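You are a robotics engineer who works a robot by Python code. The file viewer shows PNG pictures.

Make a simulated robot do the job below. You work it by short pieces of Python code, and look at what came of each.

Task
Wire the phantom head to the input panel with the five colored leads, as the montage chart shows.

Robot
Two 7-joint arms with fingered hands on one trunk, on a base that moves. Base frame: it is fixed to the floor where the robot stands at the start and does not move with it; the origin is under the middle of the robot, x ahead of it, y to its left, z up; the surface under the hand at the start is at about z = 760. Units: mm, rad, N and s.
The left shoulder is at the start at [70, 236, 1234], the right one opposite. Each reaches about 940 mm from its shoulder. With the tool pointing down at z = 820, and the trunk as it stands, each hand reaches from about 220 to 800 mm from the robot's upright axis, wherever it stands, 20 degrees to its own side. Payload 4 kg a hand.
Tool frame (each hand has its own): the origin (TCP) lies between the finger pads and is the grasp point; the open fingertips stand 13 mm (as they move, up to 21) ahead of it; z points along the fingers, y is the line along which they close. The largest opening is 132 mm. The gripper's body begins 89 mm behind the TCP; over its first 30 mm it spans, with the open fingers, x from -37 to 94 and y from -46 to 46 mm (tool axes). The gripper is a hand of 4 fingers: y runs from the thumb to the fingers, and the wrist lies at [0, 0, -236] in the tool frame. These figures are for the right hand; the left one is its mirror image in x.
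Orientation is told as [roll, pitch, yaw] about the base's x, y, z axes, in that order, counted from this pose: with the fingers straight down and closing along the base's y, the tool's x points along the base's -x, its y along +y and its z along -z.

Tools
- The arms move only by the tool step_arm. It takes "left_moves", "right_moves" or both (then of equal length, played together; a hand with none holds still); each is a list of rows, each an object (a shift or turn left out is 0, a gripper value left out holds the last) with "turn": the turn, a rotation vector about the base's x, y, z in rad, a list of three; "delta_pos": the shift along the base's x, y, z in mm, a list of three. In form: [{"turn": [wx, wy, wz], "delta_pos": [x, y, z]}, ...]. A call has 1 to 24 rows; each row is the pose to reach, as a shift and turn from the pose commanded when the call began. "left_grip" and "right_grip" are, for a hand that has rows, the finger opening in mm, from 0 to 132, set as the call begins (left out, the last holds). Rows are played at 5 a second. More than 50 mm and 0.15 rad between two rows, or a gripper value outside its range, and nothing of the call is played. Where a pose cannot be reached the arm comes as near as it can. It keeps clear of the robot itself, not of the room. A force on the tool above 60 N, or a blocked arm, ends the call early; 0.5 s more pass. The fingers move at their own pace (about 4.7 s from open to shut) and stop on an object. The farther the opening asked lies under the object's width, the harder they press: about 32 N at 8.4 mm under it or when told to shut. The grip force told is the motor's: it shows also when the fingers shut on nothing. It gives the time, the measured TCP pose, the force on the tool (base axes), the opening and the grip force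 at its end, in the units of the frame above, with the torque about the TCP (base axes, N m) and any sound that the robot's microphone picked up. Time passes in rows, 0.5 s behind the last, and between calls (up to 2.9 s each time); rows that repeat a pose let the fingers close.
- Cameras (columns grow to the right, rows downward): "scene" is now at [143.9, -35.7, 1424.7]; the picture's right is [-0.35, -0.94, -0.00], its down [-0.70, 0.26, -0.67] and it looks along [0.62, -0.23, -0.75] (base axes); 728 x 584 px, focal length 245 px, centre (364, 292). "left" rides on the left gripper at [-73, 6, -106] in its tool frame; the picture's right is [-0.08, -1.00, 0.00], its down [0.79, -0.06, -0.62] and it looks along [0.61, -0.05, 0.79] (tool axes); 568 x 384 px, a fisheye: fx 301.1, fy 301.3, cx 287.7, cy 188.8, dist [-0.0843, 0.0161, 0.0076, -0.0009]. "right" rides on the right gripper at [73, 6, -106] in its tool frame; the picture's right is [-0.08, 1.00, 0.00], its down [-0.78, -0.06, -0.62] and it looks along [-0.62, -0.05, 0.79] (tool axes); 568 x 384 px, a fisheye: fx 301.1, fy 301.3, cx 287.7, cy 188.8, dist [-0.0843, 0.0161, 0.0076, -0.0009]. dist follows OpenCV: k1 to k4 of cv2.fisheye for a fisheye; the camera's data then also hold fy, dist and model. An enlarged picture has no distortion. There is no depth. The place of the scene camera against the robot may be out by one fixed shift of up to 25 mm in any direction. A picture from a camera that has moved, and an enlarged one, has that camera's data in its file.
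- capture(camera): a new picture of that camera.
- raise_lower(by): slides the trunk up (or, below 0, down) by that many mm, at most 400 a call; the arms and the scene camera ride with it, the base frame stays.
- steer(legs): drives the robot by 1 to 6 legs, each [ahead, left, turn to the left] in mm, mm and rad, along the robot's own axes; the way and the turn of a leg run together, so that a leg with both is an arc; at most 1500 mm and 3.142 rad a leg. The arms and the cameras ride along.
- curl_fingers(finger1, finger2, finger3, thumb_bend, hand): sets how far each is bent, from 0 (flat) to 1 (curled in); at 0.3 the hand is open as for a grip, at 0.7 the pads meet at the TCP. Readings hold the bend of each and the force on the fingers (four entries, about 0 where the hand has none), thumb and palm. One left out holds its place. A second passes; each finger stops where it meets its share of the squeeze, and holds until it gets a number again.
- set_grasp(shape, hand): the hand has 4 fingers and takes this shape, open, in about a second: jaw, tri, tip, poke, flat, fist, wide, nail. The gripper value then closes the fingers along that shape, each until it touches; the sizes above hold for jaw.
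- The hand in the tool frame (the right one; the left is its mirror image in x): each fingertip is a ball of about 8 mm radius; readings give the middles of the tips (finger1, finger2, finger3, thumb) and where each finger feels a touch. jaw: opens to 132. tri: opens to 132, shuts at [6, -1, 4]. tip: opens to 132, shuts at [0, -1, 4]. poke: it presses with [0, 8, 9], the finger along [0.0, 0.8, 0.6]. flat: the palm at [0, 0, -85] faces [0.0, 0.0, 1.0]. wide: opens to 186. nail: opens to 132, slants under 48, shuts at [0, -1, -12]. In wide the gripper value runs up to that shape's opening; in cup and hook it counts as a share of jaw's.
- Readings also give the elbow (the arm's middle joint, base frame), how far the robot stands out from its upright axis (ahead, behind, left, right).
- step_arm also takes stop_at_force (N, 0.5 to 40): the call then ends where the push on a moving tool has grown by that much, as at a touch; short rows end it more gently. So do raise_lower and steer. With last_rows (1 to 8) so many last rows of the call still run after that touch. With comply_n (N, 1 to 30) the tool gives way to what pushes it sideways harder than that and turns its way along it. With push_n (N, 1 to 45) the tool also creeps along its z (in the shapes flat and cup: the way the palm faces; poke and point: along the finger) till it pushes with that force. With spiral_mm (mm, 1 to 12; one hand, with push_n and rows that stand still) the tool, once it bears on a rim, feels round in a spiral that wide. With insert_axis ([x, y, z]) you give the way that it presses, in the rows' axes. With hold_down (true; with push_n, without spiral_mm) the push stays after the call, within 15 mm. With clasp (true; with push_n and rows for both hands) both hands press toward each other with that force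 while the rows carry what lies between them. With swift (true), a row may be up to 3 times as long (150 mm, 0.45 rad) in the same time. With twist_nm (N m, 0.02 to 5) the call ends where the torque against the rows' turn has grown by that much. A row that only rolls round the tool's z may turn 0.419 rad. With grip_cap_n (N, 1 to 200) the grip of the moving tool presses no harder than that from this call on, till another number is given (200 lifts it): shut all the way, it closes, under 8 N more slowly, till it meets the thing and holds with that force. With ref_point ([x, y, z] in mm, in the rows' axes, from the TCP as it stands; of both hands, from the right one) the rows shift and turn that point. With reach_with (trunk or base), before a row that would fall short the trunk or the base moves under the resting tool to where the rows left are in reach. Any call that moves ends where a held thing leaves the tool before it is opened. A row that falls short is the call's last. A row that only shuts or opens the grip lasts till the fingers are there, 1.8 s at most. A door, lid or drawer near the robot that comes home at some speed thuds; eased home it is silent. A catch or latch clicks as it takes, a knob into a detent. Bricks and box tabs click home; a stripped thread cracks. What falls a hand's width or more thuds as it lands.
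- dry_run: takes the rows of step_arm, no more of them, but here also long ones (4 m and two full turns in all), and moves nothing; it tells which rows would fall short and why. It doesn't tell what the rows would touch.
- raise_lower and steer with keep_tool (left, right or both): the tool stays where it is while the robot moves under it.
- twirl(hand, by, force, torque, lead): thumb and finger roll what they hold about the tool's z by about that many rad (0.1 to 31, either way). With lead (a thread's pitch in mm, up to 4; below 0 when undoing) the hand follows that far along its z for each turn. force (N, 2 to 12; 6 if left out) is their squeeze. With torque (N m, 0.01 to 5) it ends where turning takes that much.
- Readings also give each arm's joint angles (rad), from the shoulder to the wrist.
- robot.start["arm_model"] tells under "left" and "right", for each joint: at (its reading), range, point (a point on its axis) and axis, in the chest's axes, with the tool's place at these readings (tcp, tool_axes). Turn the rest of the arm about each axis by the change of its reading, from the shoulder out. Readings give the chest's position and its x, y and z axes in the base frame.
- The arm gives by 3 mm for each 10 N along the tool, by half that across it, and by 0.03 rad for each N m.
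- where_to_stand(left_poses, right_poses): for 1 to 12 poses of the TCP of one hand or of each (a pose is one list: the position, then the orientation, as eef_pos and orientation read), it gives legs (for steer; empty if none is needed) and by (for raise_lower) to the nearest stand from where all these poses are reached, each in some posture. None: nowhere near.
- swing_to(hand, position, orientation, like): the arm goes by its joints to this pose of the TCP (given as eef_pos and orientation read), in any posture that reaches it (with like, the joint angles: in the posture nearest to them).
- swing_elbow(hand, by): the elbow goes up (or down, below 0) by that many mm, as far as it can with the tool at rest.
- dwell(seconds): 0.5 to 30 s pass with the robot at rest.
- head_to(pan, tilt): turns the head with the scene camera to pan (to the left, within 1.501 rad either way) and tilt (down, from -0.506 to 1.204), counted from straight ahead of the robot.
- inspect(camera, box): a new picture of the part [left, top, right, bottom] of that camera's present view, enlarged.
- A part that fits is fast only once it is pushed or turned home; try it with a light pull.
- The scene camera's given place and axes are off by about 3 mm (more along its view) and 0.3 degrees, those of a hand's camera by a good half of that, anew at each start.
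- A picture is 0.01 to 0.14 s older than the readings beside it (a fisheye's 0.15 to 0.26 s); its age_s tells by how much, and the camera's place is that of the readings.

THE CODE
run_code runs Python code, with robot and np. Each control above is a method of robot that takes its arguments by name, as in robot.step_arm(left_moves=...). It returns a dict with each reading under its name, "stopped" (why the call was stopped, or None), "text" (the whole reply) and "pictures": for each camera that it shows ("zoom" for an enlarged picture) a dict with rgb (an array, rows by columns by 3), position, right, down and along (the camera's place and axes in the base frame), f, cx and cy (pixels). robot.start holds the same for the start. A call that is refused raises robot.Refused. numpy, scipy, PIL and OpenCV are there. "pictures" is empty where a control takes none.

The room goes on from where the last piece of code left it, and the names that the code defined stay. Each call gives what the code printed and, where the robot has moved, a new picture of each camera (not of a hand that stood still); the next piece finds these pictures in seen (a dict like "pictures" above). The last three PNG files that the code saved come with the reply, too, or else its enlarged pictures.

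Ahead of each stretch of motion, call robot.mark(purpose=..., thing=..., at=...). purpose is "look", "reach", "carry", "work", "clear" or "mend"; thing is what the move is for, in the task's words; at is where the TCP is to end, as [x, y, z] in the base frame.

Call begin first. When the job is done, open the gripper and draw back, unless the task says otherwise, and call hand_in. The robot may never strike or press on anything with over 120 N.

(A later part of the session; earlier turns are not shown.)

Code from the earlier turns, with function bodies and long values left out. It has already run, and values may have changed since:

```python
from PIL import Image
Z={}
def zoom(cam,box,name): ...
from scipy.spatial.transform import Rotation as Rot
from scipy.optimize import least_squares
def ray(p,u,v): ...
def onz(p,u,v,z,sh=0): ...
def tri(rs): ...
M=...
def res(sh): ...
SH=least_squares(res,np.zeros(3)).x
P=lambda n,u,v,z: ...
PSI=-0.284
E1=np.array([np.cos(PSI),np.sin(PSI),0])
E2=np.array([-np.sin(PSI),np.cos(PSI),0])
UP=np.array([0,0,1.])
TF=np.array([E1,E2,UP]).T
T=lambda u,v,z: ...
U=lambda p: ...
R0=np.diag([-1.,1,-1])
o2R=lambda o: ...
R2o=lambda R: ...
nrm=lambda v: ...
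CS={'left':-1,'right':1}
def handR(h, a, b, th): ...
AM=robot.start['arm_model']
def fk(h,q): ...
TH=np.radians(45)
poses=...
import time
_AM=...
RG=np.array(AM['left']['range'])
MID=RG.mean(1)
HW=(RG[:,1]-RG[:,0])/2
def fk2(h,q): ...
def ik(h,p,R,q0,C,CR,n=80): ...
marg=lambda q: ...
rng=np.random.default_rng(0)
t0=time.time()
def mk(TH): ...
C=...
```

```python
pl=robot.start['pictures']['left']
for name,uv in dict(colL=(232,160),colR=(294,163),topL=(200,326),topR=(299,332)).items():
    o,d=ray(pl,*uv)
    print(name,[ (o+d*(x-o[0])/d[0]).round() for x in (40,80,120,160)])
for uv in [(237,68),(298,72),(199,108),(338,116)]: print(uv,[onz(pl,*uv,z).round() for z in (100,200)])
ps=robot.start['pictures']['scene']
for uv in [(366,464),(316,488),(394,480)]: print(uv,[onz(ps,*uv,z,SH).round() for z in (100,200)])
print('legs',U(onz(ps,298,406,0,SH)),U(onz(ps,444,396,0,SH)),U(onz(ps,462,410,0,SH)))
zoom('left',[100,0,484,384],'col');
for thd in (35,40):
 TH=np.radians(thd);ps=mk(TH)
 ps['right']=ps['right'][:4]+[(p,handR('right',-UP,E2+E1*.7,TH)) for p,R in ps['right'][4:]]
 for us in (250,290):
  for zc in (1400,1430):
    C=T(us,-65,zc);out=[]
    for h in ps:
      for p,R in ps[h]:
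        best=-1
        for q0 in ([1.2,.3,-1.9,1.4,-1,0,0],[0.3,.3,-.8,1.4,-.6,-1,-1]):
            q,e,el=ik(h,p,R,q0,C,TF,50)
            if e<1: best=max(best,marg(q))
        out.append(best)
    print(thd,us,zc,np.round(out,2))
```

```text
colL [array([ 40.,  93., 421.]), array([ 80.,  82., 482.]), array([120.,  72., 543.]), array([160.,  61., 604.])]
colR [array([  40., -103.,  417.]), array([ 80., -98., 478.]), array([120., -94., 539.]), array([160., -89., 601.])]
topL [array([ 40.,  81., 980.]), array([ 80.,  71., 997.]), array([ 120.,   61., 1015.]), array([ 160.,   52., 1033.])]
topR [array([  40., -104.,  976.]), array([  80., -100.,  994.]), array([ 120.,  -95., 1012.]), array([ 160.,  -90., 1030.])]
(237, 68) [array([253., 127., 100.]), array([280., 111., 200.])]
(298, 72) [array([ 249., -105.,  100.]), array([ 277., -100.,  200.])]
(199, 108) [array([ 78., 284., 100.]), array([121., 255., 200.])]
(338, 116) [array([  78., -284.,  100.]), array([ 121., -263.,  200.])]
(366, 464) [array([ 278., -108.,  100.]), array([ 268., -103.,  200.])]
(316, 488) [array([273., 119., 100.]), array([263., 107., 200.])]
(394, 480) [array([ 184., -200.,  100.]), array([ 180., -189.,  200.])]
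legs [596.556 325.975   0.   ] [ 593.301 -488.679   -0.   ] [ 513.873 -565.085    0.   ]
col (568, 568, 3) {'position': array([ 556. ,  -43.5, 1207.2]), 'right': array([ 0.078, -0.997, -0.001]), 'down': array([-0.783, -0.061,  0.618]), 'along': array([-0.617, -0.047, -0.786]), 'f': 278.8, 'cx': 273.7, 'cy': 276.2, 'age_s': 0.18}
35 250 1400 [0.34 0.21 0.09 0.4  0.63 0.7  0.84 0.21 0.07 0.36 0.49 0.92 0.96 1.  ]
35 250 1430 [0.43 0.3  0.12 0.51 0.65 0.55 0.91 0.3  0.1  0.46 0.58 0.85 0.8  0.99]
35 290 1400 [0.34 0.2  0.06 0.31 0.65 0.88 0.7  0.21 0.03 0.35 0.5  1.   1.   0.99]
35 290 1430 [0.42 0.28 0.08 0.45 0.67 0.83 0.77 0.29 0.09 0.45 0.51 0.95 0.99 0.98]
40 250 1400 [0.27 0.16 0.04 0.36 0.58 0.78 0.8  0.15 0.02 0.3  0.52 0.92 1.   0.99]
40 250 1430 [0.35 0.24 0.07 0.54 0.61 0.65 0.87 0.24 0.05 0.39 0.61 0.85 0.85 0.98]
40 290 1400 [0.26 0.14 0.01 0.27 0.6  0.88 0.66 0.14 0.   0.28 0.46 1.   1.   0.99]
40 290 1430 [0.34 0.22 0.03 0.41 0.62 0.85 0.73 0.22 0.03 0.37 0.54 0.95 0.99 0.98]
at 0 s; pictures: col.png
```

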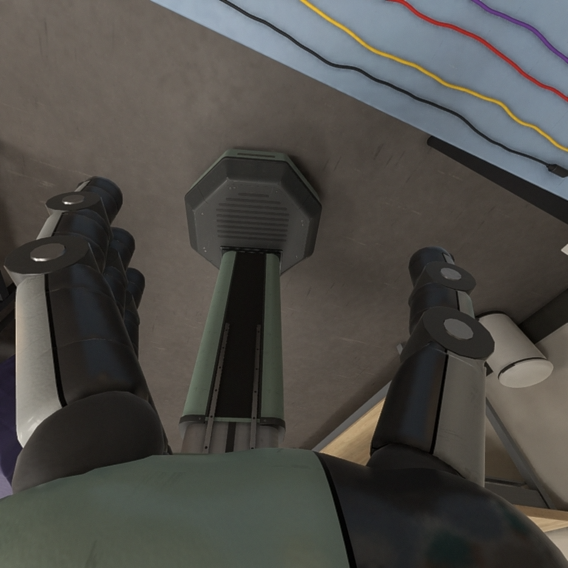

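```python
tgt=T(255,-65,0)
leg=Rot.from_euler('z',-PSI/2).apply(tgt)/np.sinc(PSI/2/np.pi)
robot.mark(purpose='reach',thing='the five colored leads',at=list(T(255+484,-65-49,1292)))
r=robot.raise_lower(by=190); print(r['stopped'])
r=robot.steer(legs=[[float(leg[0]),float(leg[1]),PSI]])
print(r['text']); S=r
```

```text
None
time_s: 5.5
left_eef_pos: [673.1, -323.0, 1289.9]
left_orientation: [0.004, 0.005, -0.289]
left_force: [-0.7, 0.5, -0.2]
left_ft_torque: [0.01, -0.01, 0.02]
left_width: 131.7
left_grasp_force: 0.1
left_shape: jaw
left_bend: [0.3, 0.3, 0.3, 0.3]
left_finger forces: [0.0, 0.0, 0.0, 0.0, 0.0, 0.0]
left_fingertips: [[-22.8, 73.3, 5.2], [0.6, 74.0, 5.2], [22.8, 73.5, 4.3], [0.0, -76.5, 3.8]]
left_joint angles: [2.321, 0.014, -1.979, 1.609, -1.143, 0.735, -1.541]
left_elbow: [603.2, -29.3, 1654.7]
right_eef_pos: [510.6, -715.9, 1260.8]
right_orientation: [0.003, 0.004, -0.29]
right_force: [0.4, -0.9, -1.3]
right_ft_torque: [0.04, -0.01, -0.01]
right_width: 131.7
right_grasp_force: 0.0
right_shape: jaw
right_bend: [0.3, 0.3, 0.3, 0.3]
right_finger forces: [0.0, 0.0, 0.0, 0.1, 0.0, 0.0]
right_fingertips: [[22.8, 73.8, 4.7], [0.4, 74.3, 5.1], [-22.6, 73.8, 5.0], [0.1, -75.4, 5.2]]
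right_joint angles: [-0.237, 2.194, 0.204, 1.887, -1.281, 0.543, 0.539]
right_elbow: [219.9, -671.2, 1618.8]
trunk travel left (down, up): [-904.0, 36.0]
robot x, y, heading: [221.7, -134.9, -0.29]
stands out: [585.0, 288.0, 300.0, 601.0]
chest position: [228.8, -140.9, 1424.9]
chest axes: [[0.9582, -0.286, -0.0043], [0.286, 0.9582, 0.0028], [0.0033, -0.0039, 1.0]]
head pan, tilt: [-0.353, 0.84]
at 5 s; pictures: scene, right, left
```

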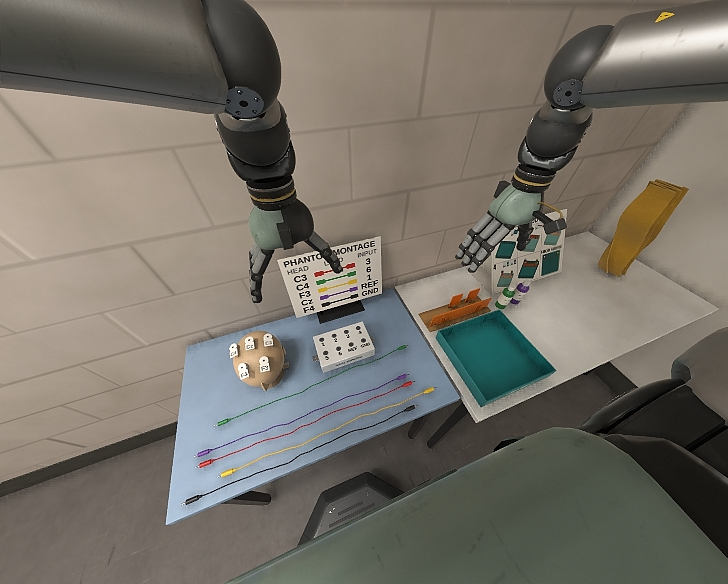

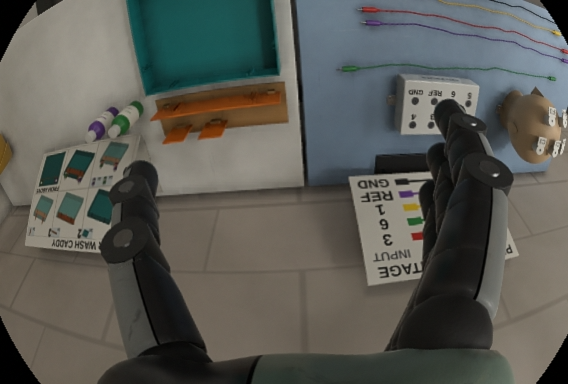

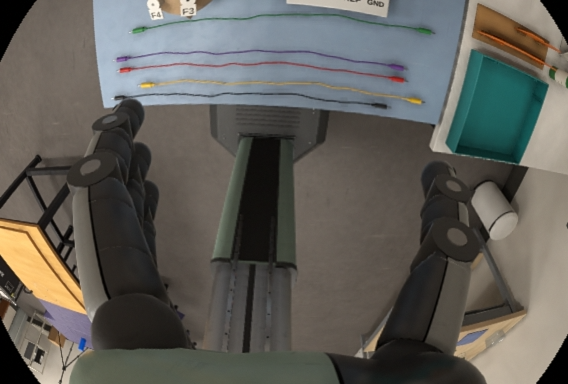

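```python
zoom('scene',[218,325,293,385],'head2')
zoom('right',[520,95,568,165],'r_head2')
zoom('left',[135,0,210,40],'l_head2');
```

```text
head2 (584, 728, 3) {'position': array([ 352.8, -213.6, 1614.6]), 'right': array([-0.6  , -0.8  , -0.001]), 'down': array([-0.598,  0.449, -0.664]), 'along': array([ 0.532, -0.398, -0.748]), 'f': 2382.0, 'cx': 1417.2, 'cy': -319.5, 'age_s': 0.101}
r_head2 (568, 568, 3) {'position': array([ 443.6, -689.5, 1366.8]), 'right': array([0.36 , 0.933, 0.004]), 'down': array([ 0.736, -0.286,  0.614]), 'along': array([ 0.574, -0.218, -0.789]), 'f': 949.9, 'cx': -999.5, 'cy': 597.0, 'age_s': 0.236}
l_head2 (568, 568, 3) {'position': array([ 746.3, -338.3, 1395.7]), 'right': array([-0.21 , -0.978, -0.005]), 'down': array([-0.768,  0.163,  0.619]), 'along': array([-0.605,  0.134, -0.785]), 'f': 1366.7, 'cx': 974.9, 'cy': 1276.1, 'age_s': 0.206}
at 5 s; pictures: head2.png, r_head2.png, l_head2.png
```

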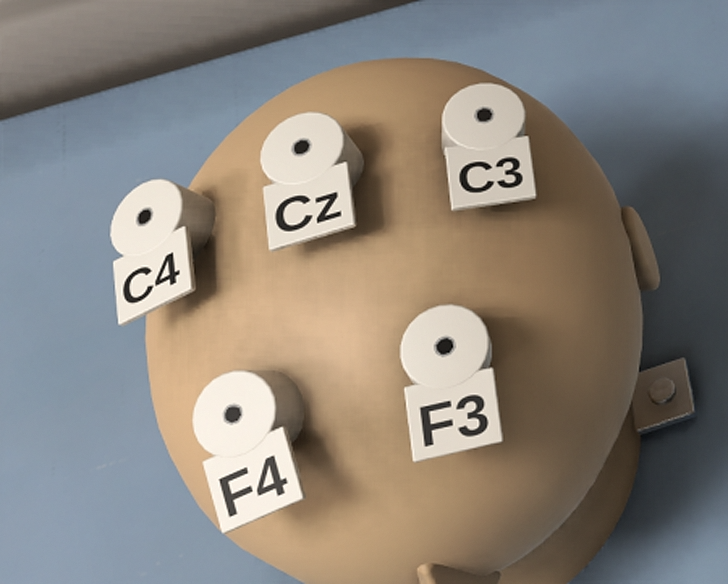

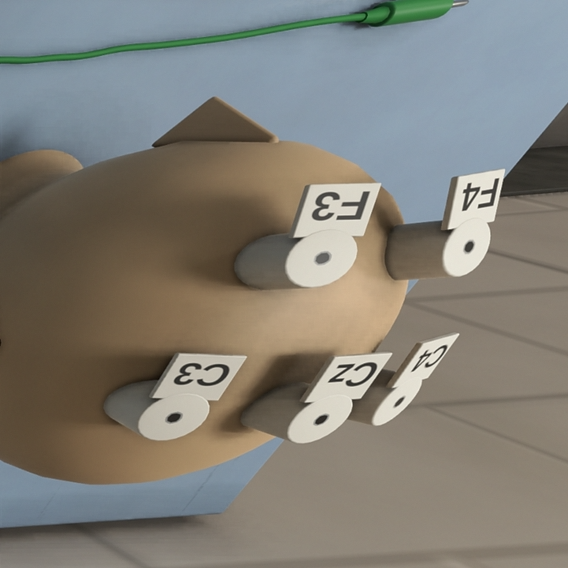

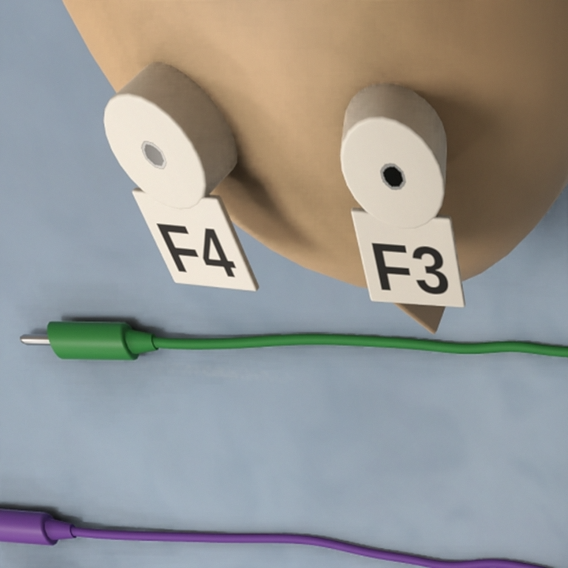

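```python
zoom('scene',[305,315,380,375],'panel2')
zoom('scene',[170,410,260,512],'lp2')
zoom('scene',[380,338,450,418],'rp2');
```

```text
panel2 (584, 728, 3) {'position': array([ 352.8, -213.6, 1614.6]), 'right': array([-0.6  , -0.8  , -0.001]), 'down': array([-0.598,  0.449, -0.664]), 'along': array([ 0.532, -0.398, -0.748]), 'f': 2382.0, 'cx': 572.7, 'cy': -222.5, 'age_s': 0.101}
lp2 (584, 728, 3) {'position': array([ 352.8, -213.6, 1614.6]), 'right': array([-0.6  , -0.8  , -0.001]), 'down': array([-0.598,  0.449, -0.664]), 'along': array([ 0.532, -0.398, -0.748]), 'f': 1405.0, 'cx': 1217.1, 'cy': -675.6, 'age_s': 0.101}
rp2 (584, 728, 3) {'position': array([ 352.8, -213.6, 1614.6]), 'right': array([-0.6  , -0.8  , -0.001]), 'down': array([-0.598,  0.449, -0.664]), 'along': array([ 0.532, -0.398, -0.748]), 'f': 1791.4, 'cx': -8.3, 'cy': -335.8, 'age_s': 0.101}
at 5 s; pictures: panel2.png, lp2.png, rp2.png
```

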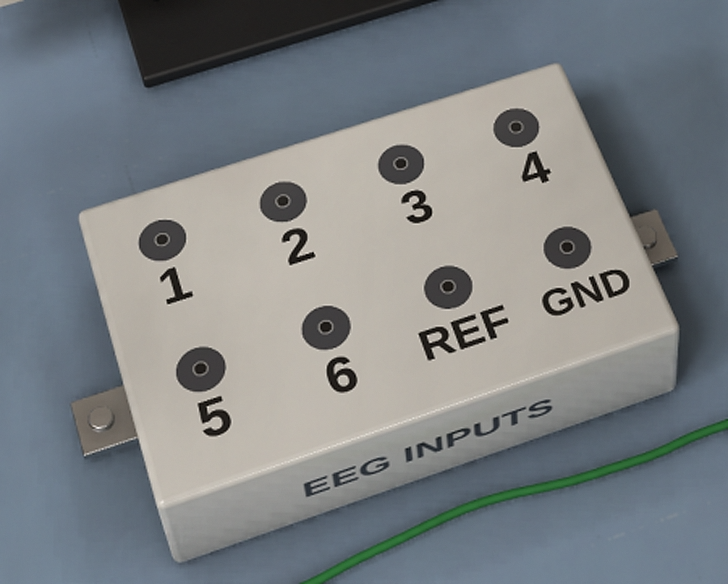

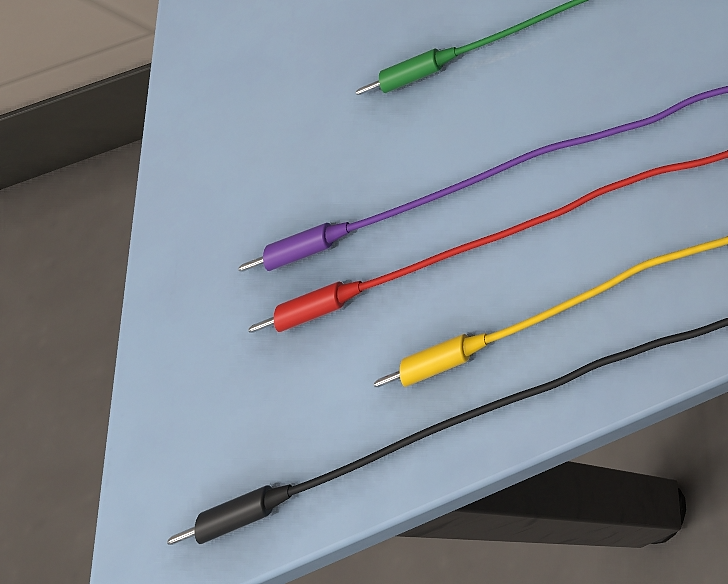

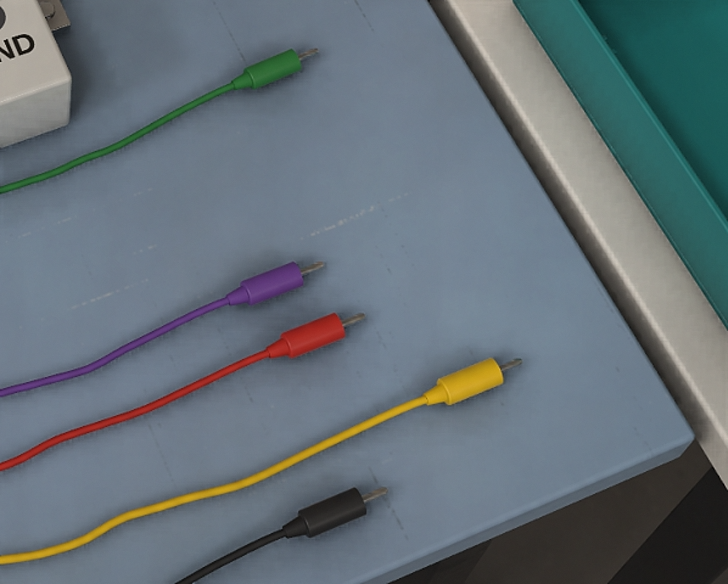

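```python
zoom('left',[100,20,180,108],'l_lp2')
zoom('left',[360,20,445,115],'l_rp2')
zoom('right',[328,0,448,138],'r_rp2');
```

```text
l_lp2 (568, 568, 3) {'position': array([ 746.3, -338.3, 1395.7]), 'right': array([-0.21 , -0.978, -0.005]), 'down': array([-0.768,  0.163,  0.619]), 'along': array([-0.605,  0.134, -0.785]), 'f': 1085.5, 'cx': 989.1, 'cy': 886.2, 'age_s': 0.206}
l_rp2 (568, 568, 3) {'position': array([ 746.3, -338.3, 1395.7]), 'right': array([-0.21 , -0.978, -0.005]), 'down': array([-0.768,  0.163,  0.619]), 'along': array([-0.605,  0.134, -0.785]), 'f': 1137.2, 'cx': -261.3, 'cy': 860.7, 'age_s': 0.206}
r_rp2 (568, 568, 3) {'position': array([ 443.6, -689.5, 1366.8]), 'right': array([0.36 , 0.933, 0.004]), 'down': array([ 0.736, -0.286,  0.614]), 'along': array([ 0.574, -0.218, -0.789]), 'f': 783.1, 'cx': -68.0, 'cy': 702.3, 'age_s': 0.236}
at 5 s; pictures: l_lp2.png, l_rp2.png, r_rp2.png
```

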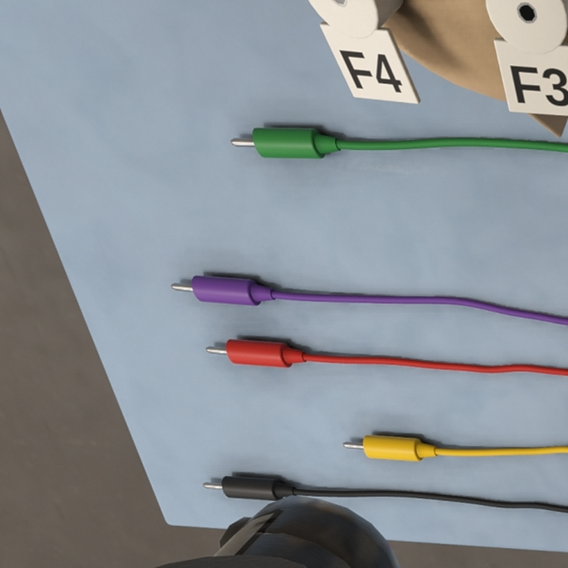

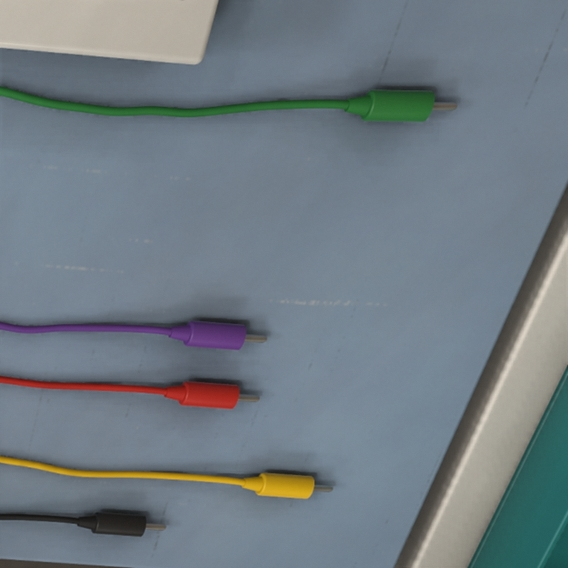

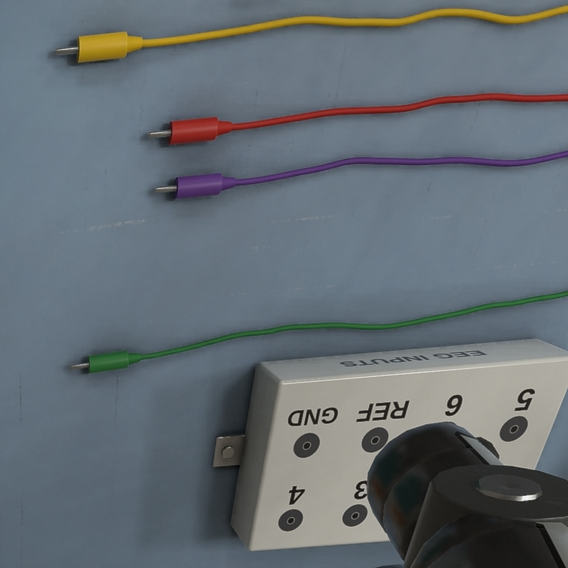

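```python
OBS={k:list(v) for k,v in M.items()}
CAM={n:('right' if n.startswith('r_') else 'left' if n.startswith('l_') else 'scene') for n in Z}
STAND0={'chart','head','table','lp','rp','panel','r_rp','r_panel','r_lp'}
def add(n,**kw):
    for k,uv in kw.items(): OBS.setdefault(k.lstrip('_'),[]).append((n,)+tuple(uv))
add('lp',gL=(364,152));add('rp',gR=(389,87))
add('head',Cz=(214.5,104),C3=(309,121),F3=(271.5,210),Cza=(190,143),Czb=(237,141),C3a=(285,155),C3b=(331,162),F3a=(245,260),F3b=(293,265))
add('head2',Cz=(301.5,147),C3=(484,115),C4=(144,216),F3=(445,346),F4=(233,413.5),Cza=(269,248),Czb=(355,225),C3a=(451,209),C3b=(536,199),C4a=(118,323),C4b=(193,289),F3a=(414,461),F3b=(502,440),F4a=(222,531),F4b=(301,496),
  Czc=(263,187),Czd=(348,163),C3c=(446,147),C3d=(532,136),C4c=(112,262),C4d=(186,227),F3c=(404,388),F3d=(493,368),F4c=(203,461),F4d=(284,426))
add('r_head2',Cz=(320.5,419),C3=(174,417.5),C4=(399.5,401.5),F3=(321.5,258),F4=(469.5,247),Cza=(392,353),Czb=(336,355),C3a=(247,356),C3b=(178,353),C4a=(459,334),C4b=(427,338),F3a=(381,183),F3b=(310,185),F4a=(504,169),F4b=(458,177),
  Czc=(361,398),Czd=(308,400),C3c=(223,401),C3d=(157,398),C4c=(427,380),C4d=(395,386),F3c=(363,235),F3d=(295,238),F4c=(494,221),F4d=(448,230),gL=(468,2))
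add('l_head2',F4=(154,154),F3=(393,176),F4a=(175,281),F4b=(256,290),F4c=(132,189),F4d=(217,197),F3a=(371,299),F3b=(464,306),F3c=(351,210),F3d=(450,218),gL=(20,339))
add('panel2',_1=(162,239.5),_2=(283,201),_3=(400.5,163.5),_4=(516,127),_5=(200.5,368.5),_6=(326,327),REF=(448,286.5),GND=(567,247))
add('lp2',gL=(356,93),pL=(239,269),rL=(249,330),yL=(374,385),kL=(168,543))
add('rp2',gR=(319,50),pR=(326,264),rR=(365,316),yR=(522,361),kR=(386,491))
add('l_lp2',gL=(231,142.5),pL=(171,286),rL=(206,349),yL=(343,445),kL=(203,485))
add('l_rp2',gR=(458,105.5),pR=(267,338),rR=(260,398),yR=(333,488),kR=(165,526))
add('r_rp2',yR=(55,53),rR=(150,135),pR=(156,190),gR=(71,366),GND=(306.5,445),REF=(375,440),_5=(513.5,429),_4=(290.5,520),_3=(355,515.5))
CI={'scene':0,'left':1,'right':2}
def corr(p,c,st=None):
    R=np.array([p['right'],p['down'],p['along']],float).T
    u_,s_,vt=np.linalg.svd(R);R=u_@vt
    o=np.array(p['position'],float)+R@c[:3]; R=R@Rot.from_rotvec(c[3:]/1000).as_matrix()
    if st is not None:
        Q=Rot.from_rotvec(st[3:]/1000).as_matrix(); c0=np.array([300,-200,1000.]); o=Q@(o-c0)+c0+st[:3];R=Q@R
    q=dict(p);q.update(position=o,right=R[:,0],down=R[:,1],along=R[:,2]);return q
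def proj(p,X):
    d=np.atleast_2d(X)-p['position'];x=d@p['right']/(d@p['along']);y=d@p['down']/(d@p['along'])
    if p.get('model')=='fisheye':
        r=np.hypot(x,y)+1e-12;t=np.arctan(r);k=p['dist'];td=t*(1+k[0]*t**2+k[1]*t**4+k[2]*t**6+k[3]*t**8)
        return np.squeeze(np.c_[p['f']*x*td/r+p['cx'],p['fy']*y*td/r+p['cy']])
    return np.squeeze(np.c_[p['f']*x+p['cx'],p['f']*y+p['cy']])
def bundle(verbose=True):
    global CC,PT,ST
    keys=[k for k in OBS if len(OBS[k])>1]
    X0=np.array([tri([ray(Z[n],u,v) for n,u,v in OBS[k]])[0] for k in keys])
    names=sorted({o[0] for k in keys for o in OBS[k]})
    def f(x,det=False):
        cc=x[:18].reshape(3,6);st=x[18:24];X=x[24:].reshape(-1,3)
        cs={n:corr(Z[n],cc[CI[CAM[n]]],st if n in STAND0 else None) for n in names}
        out=[];dd={}
        for k,Xk in zip(keys,X):
            for n,u,v in OBS[k]:
                p=cs[n];dep=(Xk-p['position'])@p['along']
                e=(proj(p,Xk)-(u,v))*dep/p['f'];out+=list(e/(0.15+dep/2500));dd.setdefault(k,[]).append(round(float(np.linalg.norm(e)),2))
        out+=list(cc[0]/[15,15,15,5,5,5])+list(cc[1]/[1.5,1.5,2.5,3,3,3])+list(cc[2]/[1.5,1.5,2.5,3,3,3])+list(st/[3,3,1,2,2,4])
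        return dd if det else np.array(out)
    s=least_squares(f,np.r_[np.zeros(24),X0.ravel()],loss='soft_l1')
    CC=s.x[:18].reshape(3,6);ST=s.x[18:24];PT=dict(zip(keys,s.x[24:].reshape(-1,3)))
    print(CC,ST);dd=f(s.x,True)
    if verbose:
      for k in keys:
        if k[-1] not in 'abcd': print(k,U(PT[k]).round(1),dd[k])
bundle()
NRM={}
for s in ('C3','Cz','C4','F3','F4'):
    q=np.array([PT[s+x] for x in ('','a','b','c','d')]);n=np.linalg.svd(q-q.mean(0))[2][2];n*=np.sign(n[2]);NRM[s]=n
    print(s,U(n),np.degrees(np.arccos(n[2])),np.linalg.norm(q[1]-q[2]),np.linalg.norm(q[1]-q[3]))
```

```text
[[15.745  5.067 12.82   2.395  0.929  8.457]
 [ 0.39   0.144  3.909  1.49  -1.274  0.696]
 [ 0.417  1.133 -0.323  5.383  1.327 -2.963]] [ 3.89   1.652 -0.452  0.402 -0.28  -8.571]
1 [ 893.5 -141.3  812.9] [0.38, 0.26, 0.12]
2 [ 893.1 -188.8  813. ] [0.17, 0.16, 0.15]
3 [ 894.2 -236.3  811.6] [0.28, 0.18, 0.34, 0.47]
4 [ 894.4 -284.   810.8] [0.28, 0.22, 0.48, 0.42]
5 [ 836.8 -140.7  812.3] [0.75, 0.3, 0.31, 0.15]
6 [ 836.1 -188.2  812.5] [0.48, 0.16, 0.26]
REF [ 837.2 -235.7  811. ] [0.07, 0.37, 0.65, 0.22]
GND [ 837.2 -283.5  810.4] [0.19, 0.2, 0.63, 0.13]
kR [ 575.  -373.2  763. ] [3.17, 0.48, 0.42, 0.21]
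yR [ 603.5 -460.7  762.3] [3.26, 0.67, 0.58, 0.41, 0.35]
rR [ 648.1 -401.8  764.5] [1.91, 0.55, 0.72, 0.16, 0.52]
pR [ 677.5 -395.2  764.4] [1.63, 0.87, 1.85, 0.16, 0.41]
kL [577.4 314.7 774.9] [3.26, 1.35, 0.27, 0.24]
yL [605.2 229.7 774.5] [2.61, 1.6, 0.32, 0.36]
rL [649.9 286.6 774.4] [2.24, 1.6, 0.33, 0.25]
pL [678.9 293.1 774.4] [2.19, 1.42, 0.22, 0.52]
gL [742.6 240.4 776.1] [0.44, 2.96, 0.36, 0.37, 0.07]
gR [ 781.5 -446.9  764.3] [0.33, 1.53, 0.03, 0.35]
Cz [874.1  63.5 966. ] [0.35, 0.38, 0.1]
C3 [876.3  13.4 951.4] [0.37, 0.32, 0.42]
F3 [803.4  34.5 945.5] [0.36, 0.11, 0.26, 0.39]
C4 [875.9 114.1 952.7] [0.07, 0.04]
F4 [803.2  93.9 946.7] [0.11, 0.03, 0.04]
C3 [-0.188 -0.249  0.95 ] 18.20432356586026 24.973614277957047 20.98663425134931
Cz [-0.119  0.024  0.993] 6.979514594805477 24.7281782131088 21.043361537532096
C4 [-0.111  0.301  0.947] 18.7098204660469 25.111285162334685 21.822359971286158
F3 [-0.419 -0.158  0.894] 26.61534453465318 24.28719283368632 21.03720251315728
F4 [-0.428  0.166  0.888] 27.36095120658962 23.98121507780054 21.257114972167244
at 5 s; pictures: none, as the robot has not moved
```

```python
pid=lambda n:(CAM[n],)+tuple(np.round(Z[n]['position'],1))
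def bundle(verbose=True,sp=(0.6,1.5)):
    global CC,PT,ST,PE
    keys=[k for k in OBS if len(OBS[k])>1]
    X0=np.array([tri([ray(Z[n],u,v) for n,u,v in OBS[k]])[0] for k in keys])
    names=sorted({o[0] for k in keys for o in OBS[k]});pids=sorted({pid(n) for n in names});npd=len(pids)
    byn={n:([i for i,k in enumerate(keys) for o in OBS[k] if o[0]==n],np.array([o[1:] for k in keys for o in OBS[k] if o[0]==n])) for n in names}
    ipl=[i for i,k in enumerate(keys) if k[-1] in 'LR' and len(k)==2];ipn=[i for i,k in enumerate(keys) if k in '1 2 3 4 5 6 REF GND'.split()]
    def f(x,det=False):
        cc=x[:18].reshape(3,6);st=x[18:24];pe=x[24:24+6*npd].reshape(-1,6);X=x[24+6*npd:].reshape(-1,3)
        out=[];dd={}
        for n in names:
            p=corr(Z[n],cc[CI[CAM[n]]]+pe[pids.index(pid(n))],st if n in STAND0 else None);ii,uv=byn[n]
            dep=(X[ii]-p['position'])@p['along'];e=(proj(p,X[ii])-uv)*dep[:,None]/p['f']
            out+=list((e/(0.15+dep[:,None]/2500)).ravel())
            if det:
                for i,ee in zip(ii,e): dd.setdefault(keys[i],[]).append(round(float(np.linalg.norm(ee)),2))
        out+=list(cc[0]/[15,15,15,5,5,5])+list(cc[1]/[1.5,1.5,2.5,3,3,3])+list(cc[2]/[1.5,1.5,2.5,3,3,3])+list(st/[3,3,1,2,2,4])
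        for q,e in zip(pids,pe): out+=list(e/([6 if q[0]=='scene' and q[3]<1500 else sp[0]]*3+[sp[1]]*3))
        out+=list((X[ipl,2]-X[ipl,2].mean())/0.5)+list((X[ipn,2]-X[ipn,2].mean())/0.1)
        return dd if det else np.array(out)
    s=least_squares(f,np.r_[np.zeros(24+6*npd),X0.ravel()],loss='soft_l1')
    CC=s.x[:18].reshape(3,6);ST=s.x[18:24];PE=dict(zip(pids,s.x[24:24+6*npd].reshape(-1,6)));PT=dict(zip(keys,s.x[24+6*npd:].reshape(-1,3)))
    print(s.cost);print(CC,ST);dd=f(s.x,True)
    if verbose:
      for q in PE: print(q[0],np.array(q[1:]),PE[q].round(1))
      for k in keys:
        if k[-1] not in 'abcd': print(k,U(PT[k]).round(1),dd[k])
    for s in ('C3','Cz','C4','F3','F4'):
        q=np.array([PT[s+x] for x in ('','a','b','c','d')]);n=np.linalg.svd(q-q.mean(0))[2][2];n*=np.sign(n[2]);NRM[s]=n
        print(s,U(PT[s]).round(1),U(n),np.degrees(np.arccos(n[2])).round(1))
bundle()
```

```text
37.52397996175434
[[19.44  -0.496 11.929 -0.21  -2.452  0.579]
 [ 0.359 -0.194  0.142 -0.96   2.597  3.2  ]
 [ 0.283 -0.114 -1.143  0.286 -1.829 -3.584]] [ 3.021 -3.116 -1.012  1.034  1.351 -0.76 ]
left [ 746.3 -338.3 1395.7] [ 0.1 -0.   0.  -0.2  0.5  0.6]
right [ 366.9 -465.7 1179. ] [-0.1 -0.   0.3  0.3  0.2  0.3]
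right [ 443.6 -689.5 1366.8] [ 0.1  0.  -0.5 -0.2 -0.6 -1. ]
scene [ 143.9  -35.7 1424.7] [ 0.6  3.9 -7.2 -0.1  0.4 -0.1]
scene [ 352.8 -213.6 1614.6] [ 0.  -0.   0.1  0.1 -0.7  0.1]
1 [ 896.1 -142.8  811.4] [0.07, 0.06, 0.01]
2 [ 896.2 -190.5  811.4] [0.27, 0.05, 0.16]
3 [ 896.3 -238.3  811.4] [0.17, 0.21, 0.05, 0.09]
4 [ 896.2 -286.1  811.4] [0.02, 0.24, 0.13, 0.3]
5 [ 838.5 -142.9  811.4] [0.23, 0.03, 0.12, 0.12]
6 [ 838.5 -190.6  811.4] [0.28, 0.09, 0.15]
REF [ 838.6 -238.3  811.4] [0.11, 0.06, 0.24, 0.18]
GND [ 838.6 -286.2  811.4] [0.21, 0.25, 0.09, 0.38]
kR [ 576.4 -377.   768.4] [0.48, 0.24, 0.48, 0.48]
yR [ 605.1 -463.6  768.2] [0.44, 0.04, 0.47, 0.31, 0.21]
rR [ 649.3 -405.4  768.6] [0.16, 0.13, 0.58, 0.29, 0.12]
pR [ 678.5 -398.8  768.4] [0.22, 0.3, 0.5, 0.21, 1.15]
kL [575.8 315.9 768.6] [0.11, 0.25, 0.36, 0.07]
yL [604.2 229.8 768.8] [0.19, 0.29, 0.08, 0.06]
rL [648.9 287.8 768.4] [0.02, 0.19, 0.06, 0.03]
pL [678.2 294.5 768.4] [0.08, 0.26, 0.1, 0.22]
gL [742.9 242.  768.6] [0.19, 0.17, 0.33, 0.19, 0.17]
gR [ 782.6 -450.2  768.5] [0.46, 0.55, 0.55, 0.34]
Cz [876.   63.8 963.5] [0.16, 0.03, 0.09]
C3 [878.2  13.1 949.4] [0.24, 0.16, 0.12]
F3 [804.8  33.6 943.5] [0.34, 0.18, 0.25, 0.16]
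C4 [877.9 114.8 949.8] [0.11, 0.06]
F4 [804.7  93.5 944.1] [0.08, 0.06, 0.03]
C3 [878.2  13.1 949.4] [-0.183 -0.242  0.953] 17.7
Cz [876.   63.8 963.5] [-0.12   0.037  0.992] 7.2
C4 [877.9 114.8 949.8] [-0.114  0.309  0.944] 19.2
F3 [804.8  33.6 943.5] [-0.42  -0.147  0.895] 26.4
F4 [804.7  93.5 944.1] [-0.429  0.177  0.886] 27.7
at 5 s; pictures: none, as the robot has not moved
```

```python
robot.mark(purpose='reach',thing='yellow lead',at=list(T(604,203,775)))
r=robot.set_grasp(shape='tip',hand='left')
r=robot.set_grasp(shape='tip',hand='right');S=r
for h in ('left','right'): print(h,r[h+'_fingertips'],r[h+'_bend'],r[h+'_width'],r[h+'_eef_pos'])
_zoom=zoom
def zoom(cam,box,name,save=True):
    r=robot.inspect(camera=cam,box=[int(round(b)) for b in box])
    p=r['pictures']['zoom']; Z[name]=p;CAM[name]=cam
    if save: Image.fromarray(p['rgb']).save(name+'.png')
    return p
zoom('scene',[220,180,370,320],'lhand');zoom('scene',[430,165,580,290],'rhand');
```

```text
left [[-23.4, 103.2, -13.6], [0.6, 74.0, 5.2], [23.6, 103.1, -13.5], [0.3, -76.5, 3.7]] [0.01, 0.3, 0.01, 0.3] 131.8 [671.0, -322.3, 1290.9]
right [[23.1, 96.8, -6.8], [0.4, 74.3, 5.1], [-22.6, 96.6, -7.2], [1.0, -76.1, 4.1]] [0.06, 0.3, 0.06, 0.25] 131.8 [508.8, -712.8, 1262.5]
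at 7 s; pictures: scene, lhand.png, rhand.png
```

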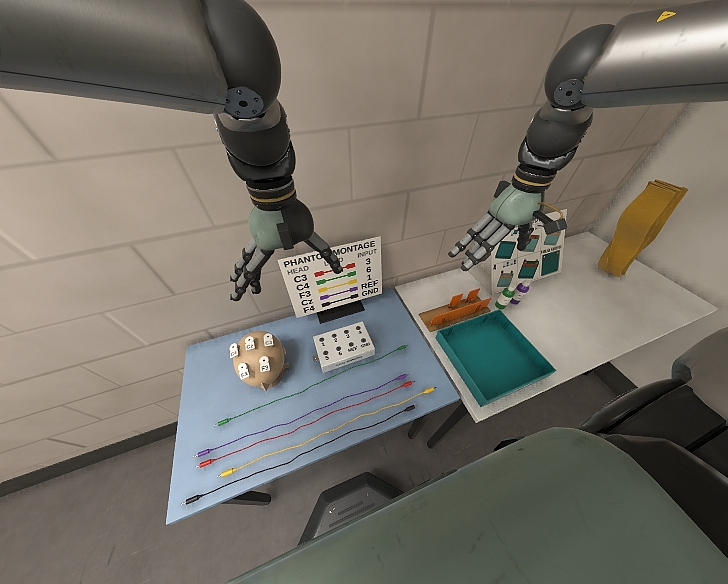

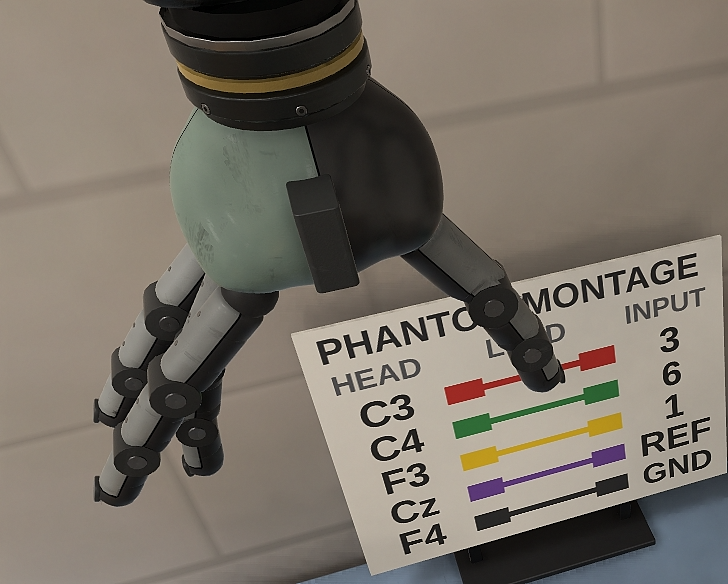

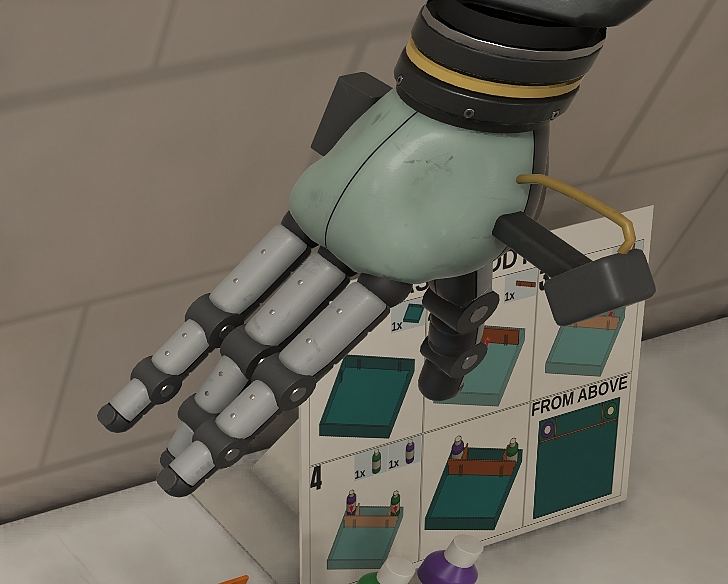

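```python
from scipy.interpolate import BSpline
from scipy.spatial.transform import Slerp
def pose(h,r=None):
    r=r or S
    return np.array(r[h+'_eef_pos'],float),o2R(r[h+'_orientation'])
def chest(r=None):
    r=r or S
    return np.array(r['chest position']),np.array(r['chest axes']).T
def curve(ctrl,N=400):
    # smooth B-spline through first and last control pose
    n=len(ctrl);k=min(2,n-1)
    kn=np.r_[[0]*k,np.linspace(0,1,n-k+1),[1]*k];t=np.linspace(0,1,N)
    Pp=BSpline(kn,np.array([c[0] for c in ctrl]),k)(t)
    Q=np.array([Rot.from_matrix(c[1]).as_quat() for c in ctrl])
    for i in range(1,n):
        if Q[i]@Q[i-1]<0:Q[i]*=-1
    return Pp,Rot.from_quat(BSpline(kn,Q,k)(t))
def plan(paths,vmax=42,wmax=0.13,nmin=2,ease=True):
    cs={};L=0
    for h,w in paths.items():
        Pp,Rr=curve([pose(h)]+list(w))
        ds=np.maximum(np.linalg.norm(np.diff(Pp,axis=0),axis=1)/vmax,(Rr[1:]*Rr[:-1].inv()).magnitude()/wmax)+1e-9
        s=np.r_[0,np.cumsum(ds)];cs[h]=(Pp,Rr,s);L=max(L,s[-1])
    n=nmin
    while True:
        w=np.minimum(1,np.minimum(np.arange(1,n+1),np.arange(n,0,-1))/2.6) if ease else np.ones(n)
        if w.sum()>=L:break
        n+=1
    fr=np.cumsum(w)/w.sum();out={}
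    for h,(Pp,Rr,s) in cs.items():
        ss=np.minimum(fr*s[-1],s[-1]);out[h]=list(zip(np.array([np.interp(ss,s,Pp[:,i]) for i in range(3)]).T,Slerp(s,Rr)(ss).as_matrix()))
    return out
def rows(seq,base):
    return [{'delta_pos':[float(x) for x in p-base[0]],'turn':[float(x) for x in Rot.from_matrix(R@base[1].T).as_rotvec()]} for p,R in seq]
def show(r=None,hs=('left','right')):
    r=r or S
    print('t',r['time_s'],'stopped',r['stopped'],[l for l in r['text'].split('\n') if not l.startswith(('left_','right_','time_s','trunk','robot x','stands','chest','head pan'))])
    for h in hs:
        print(' ',h,U(r[h+'_eef_pos']).round(1),'F',U(r[h+'_force']).round(1),'w',r[h+'_width'],'g',r[h+'_grasp_force'],r[h+'_finger forces'],r[h+'_fingertips'][1],r[h+'_fingertips'][3],'q',r[h+'_joint angles'])
def move(paths,grip={},vmax=42,wmax=0.13,nmin=2,ease=True,hold=0,**kw):
    global S
    pl=plan(paths,vmax,wmax,nmin,ease);pl={h:v+[v[-1]]*hold for h,v in pl.items()}
    n=len(next(iter(pl.values())));base={h:pose(h) for h in pl};nc=-(-n//24);per=-(-n//nc)
    for i in range(0,n,per):
        a={h+'_moves':rows(pl[h][i:i+per],base[h]) for h in pl}
        if i==0:a.update({h+'_grip':g for h,g in grip.items()})
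        S=robot.step_arm(**a,**kw)
        if S['stopped']:break
        base={h:pl[h][i:i+per][-1] for h in pl}
    show(hs=list(pl))
    for h in pl:
        p,R=pose(h);print('  err',h,U(p-pl[h][-1][0]).round(1),U(Rot.from_matrix(R@pl[h][-1][1].T).as_rotvec()),'rows',n)
    return S
def dry(paths):
    pl=plan(paths);n=len(next(iter(pl.values())));ii=np.unique(np.linspace(0,n-1,min(n,24)).round().astype(int))
    print('rows',n,robot.dry_run(**{h+'_moves':rows([pl[h][i] for i in ii],pose(h)) for h in pl})['text'])
TH=np.radians(38)
pre={'left':(T(604,198,768+50),handR('left',E2,-UP,TH)),'right':(T(605,-432,768+50),handR('right',-E2,-UP,TH))}
for h in pre:
    for q0 in ([1.2,.3,-1.9,1.4,-1,0,0],[0.3,.3,-.8,1.4,-.6,-1,-1]):
        q,e,el=ik(h,*pre[h],q0,*chest(),120);print(h,q,marg(q),e,U(el))
dry({'left':[(T(640,150,1100),Slerp([0,1],Rot.from_matrix([pose('left')[1],handR('left',E2,-UP,0)]))(0.8).as_matrix()),pre['left']]})
dry({'right':[pre['right']]})
```

```text
left [ 1.226  0.097 -2.445  1.522 -1.35  -0.317  0.094] 0.11617599710882764 1.3806450944750858e-13 [ 643.311  178.037 1283.406]
left [ 0.05   0.436 -0.74   1.666 -0.463 -1.885 -1.966] 0.12219252441144657 1.5739246930320698e-13 [ 364.195  293.567 1101.348]
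right [ 1.204  0.387 -2.371  1.577 -1.335 -0.522 -0.105] 0.13068884093980015 2.684999303131432e-13 [ 620.645 -417.274 1284.456]
right [-0.038  0.556 -0.536  1.693 -0.639 -1.755 -1.956] 0.2516428905847563 4.4858763286746203e-13 [ 335.87  -474.319 1119.353]
rows 17 every row is in reach
left fingertips at the last pose, as now bent (base frame): [[539.0, 62.0, 843.0], [565.0, 47.0, 815.0], [529.0, 27.0, 815.0], [709.0, 4.0, 816.0]]
rows 15 right hand would fall short: row 10, 11, 12, 13, 14, 15 (row 10: joint 1, 2 at its end (1 is at the shoulder); short by 35.0 mm and 0.122 rad; another posture of the arm reaches the last pose; with reach_with the robot looks for a place from which the rows are in reach)
right fingertips at the last pose, as now bent (base frame): [[362.0, -569.0, 837.0], [387.0, -566.0, 814.0], [372.0, -535.0, 809.0], [531.0, -607.0, 815.0]]
at 7 s; pictures: scene
```

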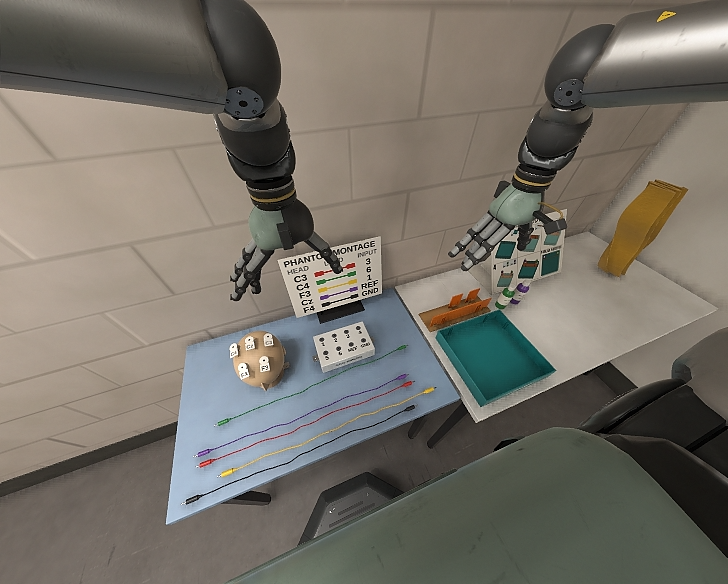

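```python
pr=(T(640,-440,990),handR('right',-E2,-UP,np.radians(5)))
q,e,el=ik('right',*pr,[1.2,.6,-1.9,1.6,-1.2,-.3,-.2],*chest(),40);print(q,e,U(el))
robot.mark(purpose='reach',thing='yellow lead',at=list(T(605,-432,772)))
try:
    S=robot.swing_to(hand='right',position=[float(x) for x in pr[0]],orientation=[float(x) for x in R2o(pr[1])],like=[float(x) for x in q]);show()
except robot.Refused as ex: print(ex)
```

```text
[ 1.558  1.183 -1.986  2.081 -1.263 -0.265 -0.701] 2.767864802392697e-13 [ 477.298 -616.185 1409.132]
t 11.8 stopped None []
  left [ 734.5 -121.7 1291.1] F [ 0.2 -0.4 -0.3] w 131.8 g 0.1 [0.0, 0.0, 0.0, 0.0, 0.1, 0.1] [0.6, 74.0, 5.2] [0.3, -76.5, 3.7] q [2.321, 0.014, -1.977, 1.611, -1.145, 0.733, -1.541]
  right [ 640.6 -441.2  987.6] F [-0.5 -0.1 -0.5] w 131.7 g 0.0 [0.1, 0.1, 0.0, 0.0, 0.1, 0.1] [0.4, 74.3, 5.1] [1.0, -76.1, 4.1] q [1.499, 1.197, -1.916, 2.086, -1.286, -0.278, -0.709]
at 12 s; pictures: scene, right
```

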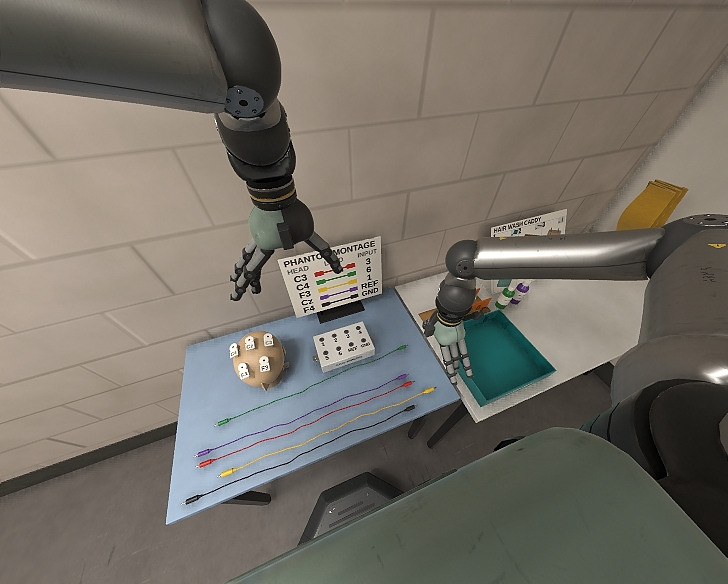

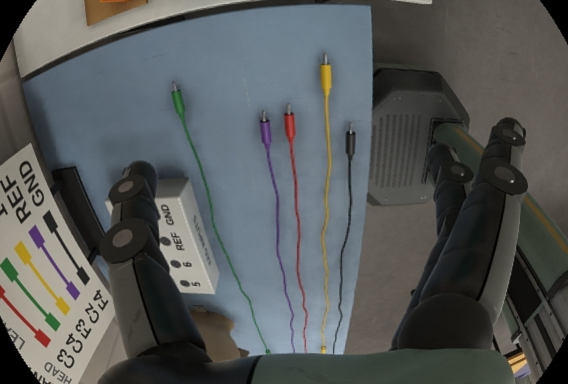

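```python
zoom('right',[155,40,365,300],'r_3')
paths={'left':[(T(640,150,1100),Slerp([0,1],Rot.from_matrix([pose('left')[1],handR('left',E2,-UP,0)]))(0.8).as_matrix()),(T(604,198,768+40),pre['left'][1])],'right':[(T(612,-434,880),handR('right',-E2,-UP,np.radians(28))),(T(605,-432,768+40),pre['right'][1])]}
dry(paths)
move(paths,grip={'left':24,'right':24});
```

```text
rows 17 every row is in reach
left fingertips at the last pose, as now bent (base frame): [[539.0, 62.0, 833.0], [565.0, 47.0, 805.0], [529.0, 27.0, 805.0], [709.0, 4.0, 805.0]]
right fingertips at the last pose, as now bent (base frame): [[359.0, -565.0, 833.0], [388.0, -565.0, 806.0], [370.0, -531.0, 805.0], [532.0, -607.0, 807.0]]
t 16.4 stopped None ["left joints allow a turn about the tool's z of: [3.142, -2.967]", "right joints allow a turn about the tool's z of: [3.142, -2.967]"]
  left [602.7 200.8 809.2] F [-0.4  1.4 -0.5] w 25.3 g 0.1 [0.0, 0.0, 0.1, 0.0, 0.0, 0.2] [-0.1, 19.7, 4.7] [-0.1, -20.7, 3.8] q [1.246, 0.04, -2.541, 1.522, -1.267, -0.265, 0.129]
  right [ 602.9 -432.   809.7] F [ 0.2 -0.   0.7] w 25.0 g 0.0 [0.0, 0.0, 0.1, 0.1, 0.1, 0.0] [-0.2, 20.9, 4.8] [-0.1, -21.9, 3.1] q [1.14, 0.421, -2.281, 1.546, -1.389, -0.586, -0.131]
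  err left [-1.3  2.8  1.2] [-0.    -0.002 -0.002] rows 17
  err right [-2.1  0.   1.7] [-0.008  0.001 -0.001] rows 17
at 16 s; pictures: scene, right, left, r_3.png
```

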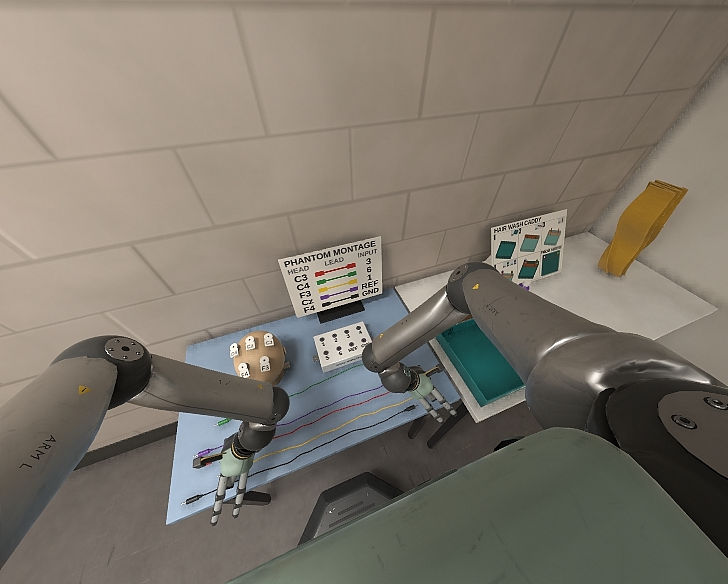

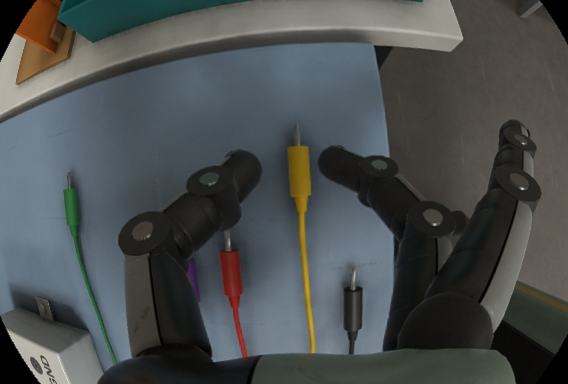

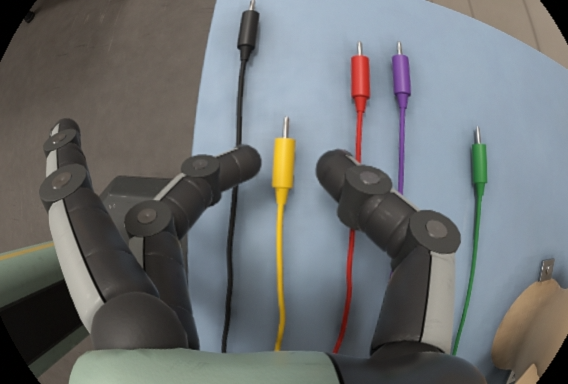

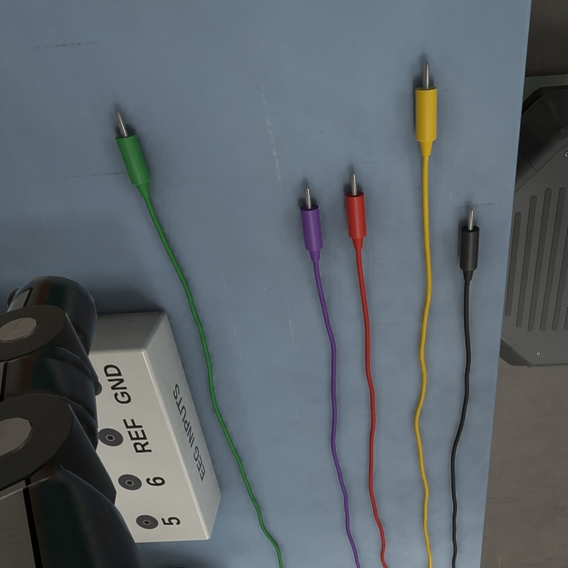

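```python
zoom('left',[210,85,370,245],'l_4');zoom('right',[210,85,370,245],'r_4')
zoom('left',[230,0,500,210],'l_4w')
r=robot.capture(camera='right');show(r);print(r['chest position'],r['robot x, y, heading'])
Z['r_4w']=r['pictures']['right'];CAM['r_4w']='right'
for h,n in (('left','l_4'),('right','r_4')):
    p,R=pose(h,r);print((Z[n]['position']-p)@R,Z[n]['along']@R,Z[n]['right']@R)
```

```text
Traceback (most recent call last):
  File "code21", line 4, in <module>
    r=robot.capture(camera='right');show(r);print(r['chest position'],r['robot x, y, heading'])
                                    ~~~~^^^
  File "code18", line 38, in show
    print('t',r['time_s'],'stopped',r['stopped'],[l for l in r['text'].split('\n') if not l.startswith(('left_','right_','time_s','trunk','robot x','stands','chest','head pan'))])
              ~^^^^^^^^^^
KeyError: 'time_s'
at 16 s; pictures: l_4.png, r_4.png, l_4w.png
```

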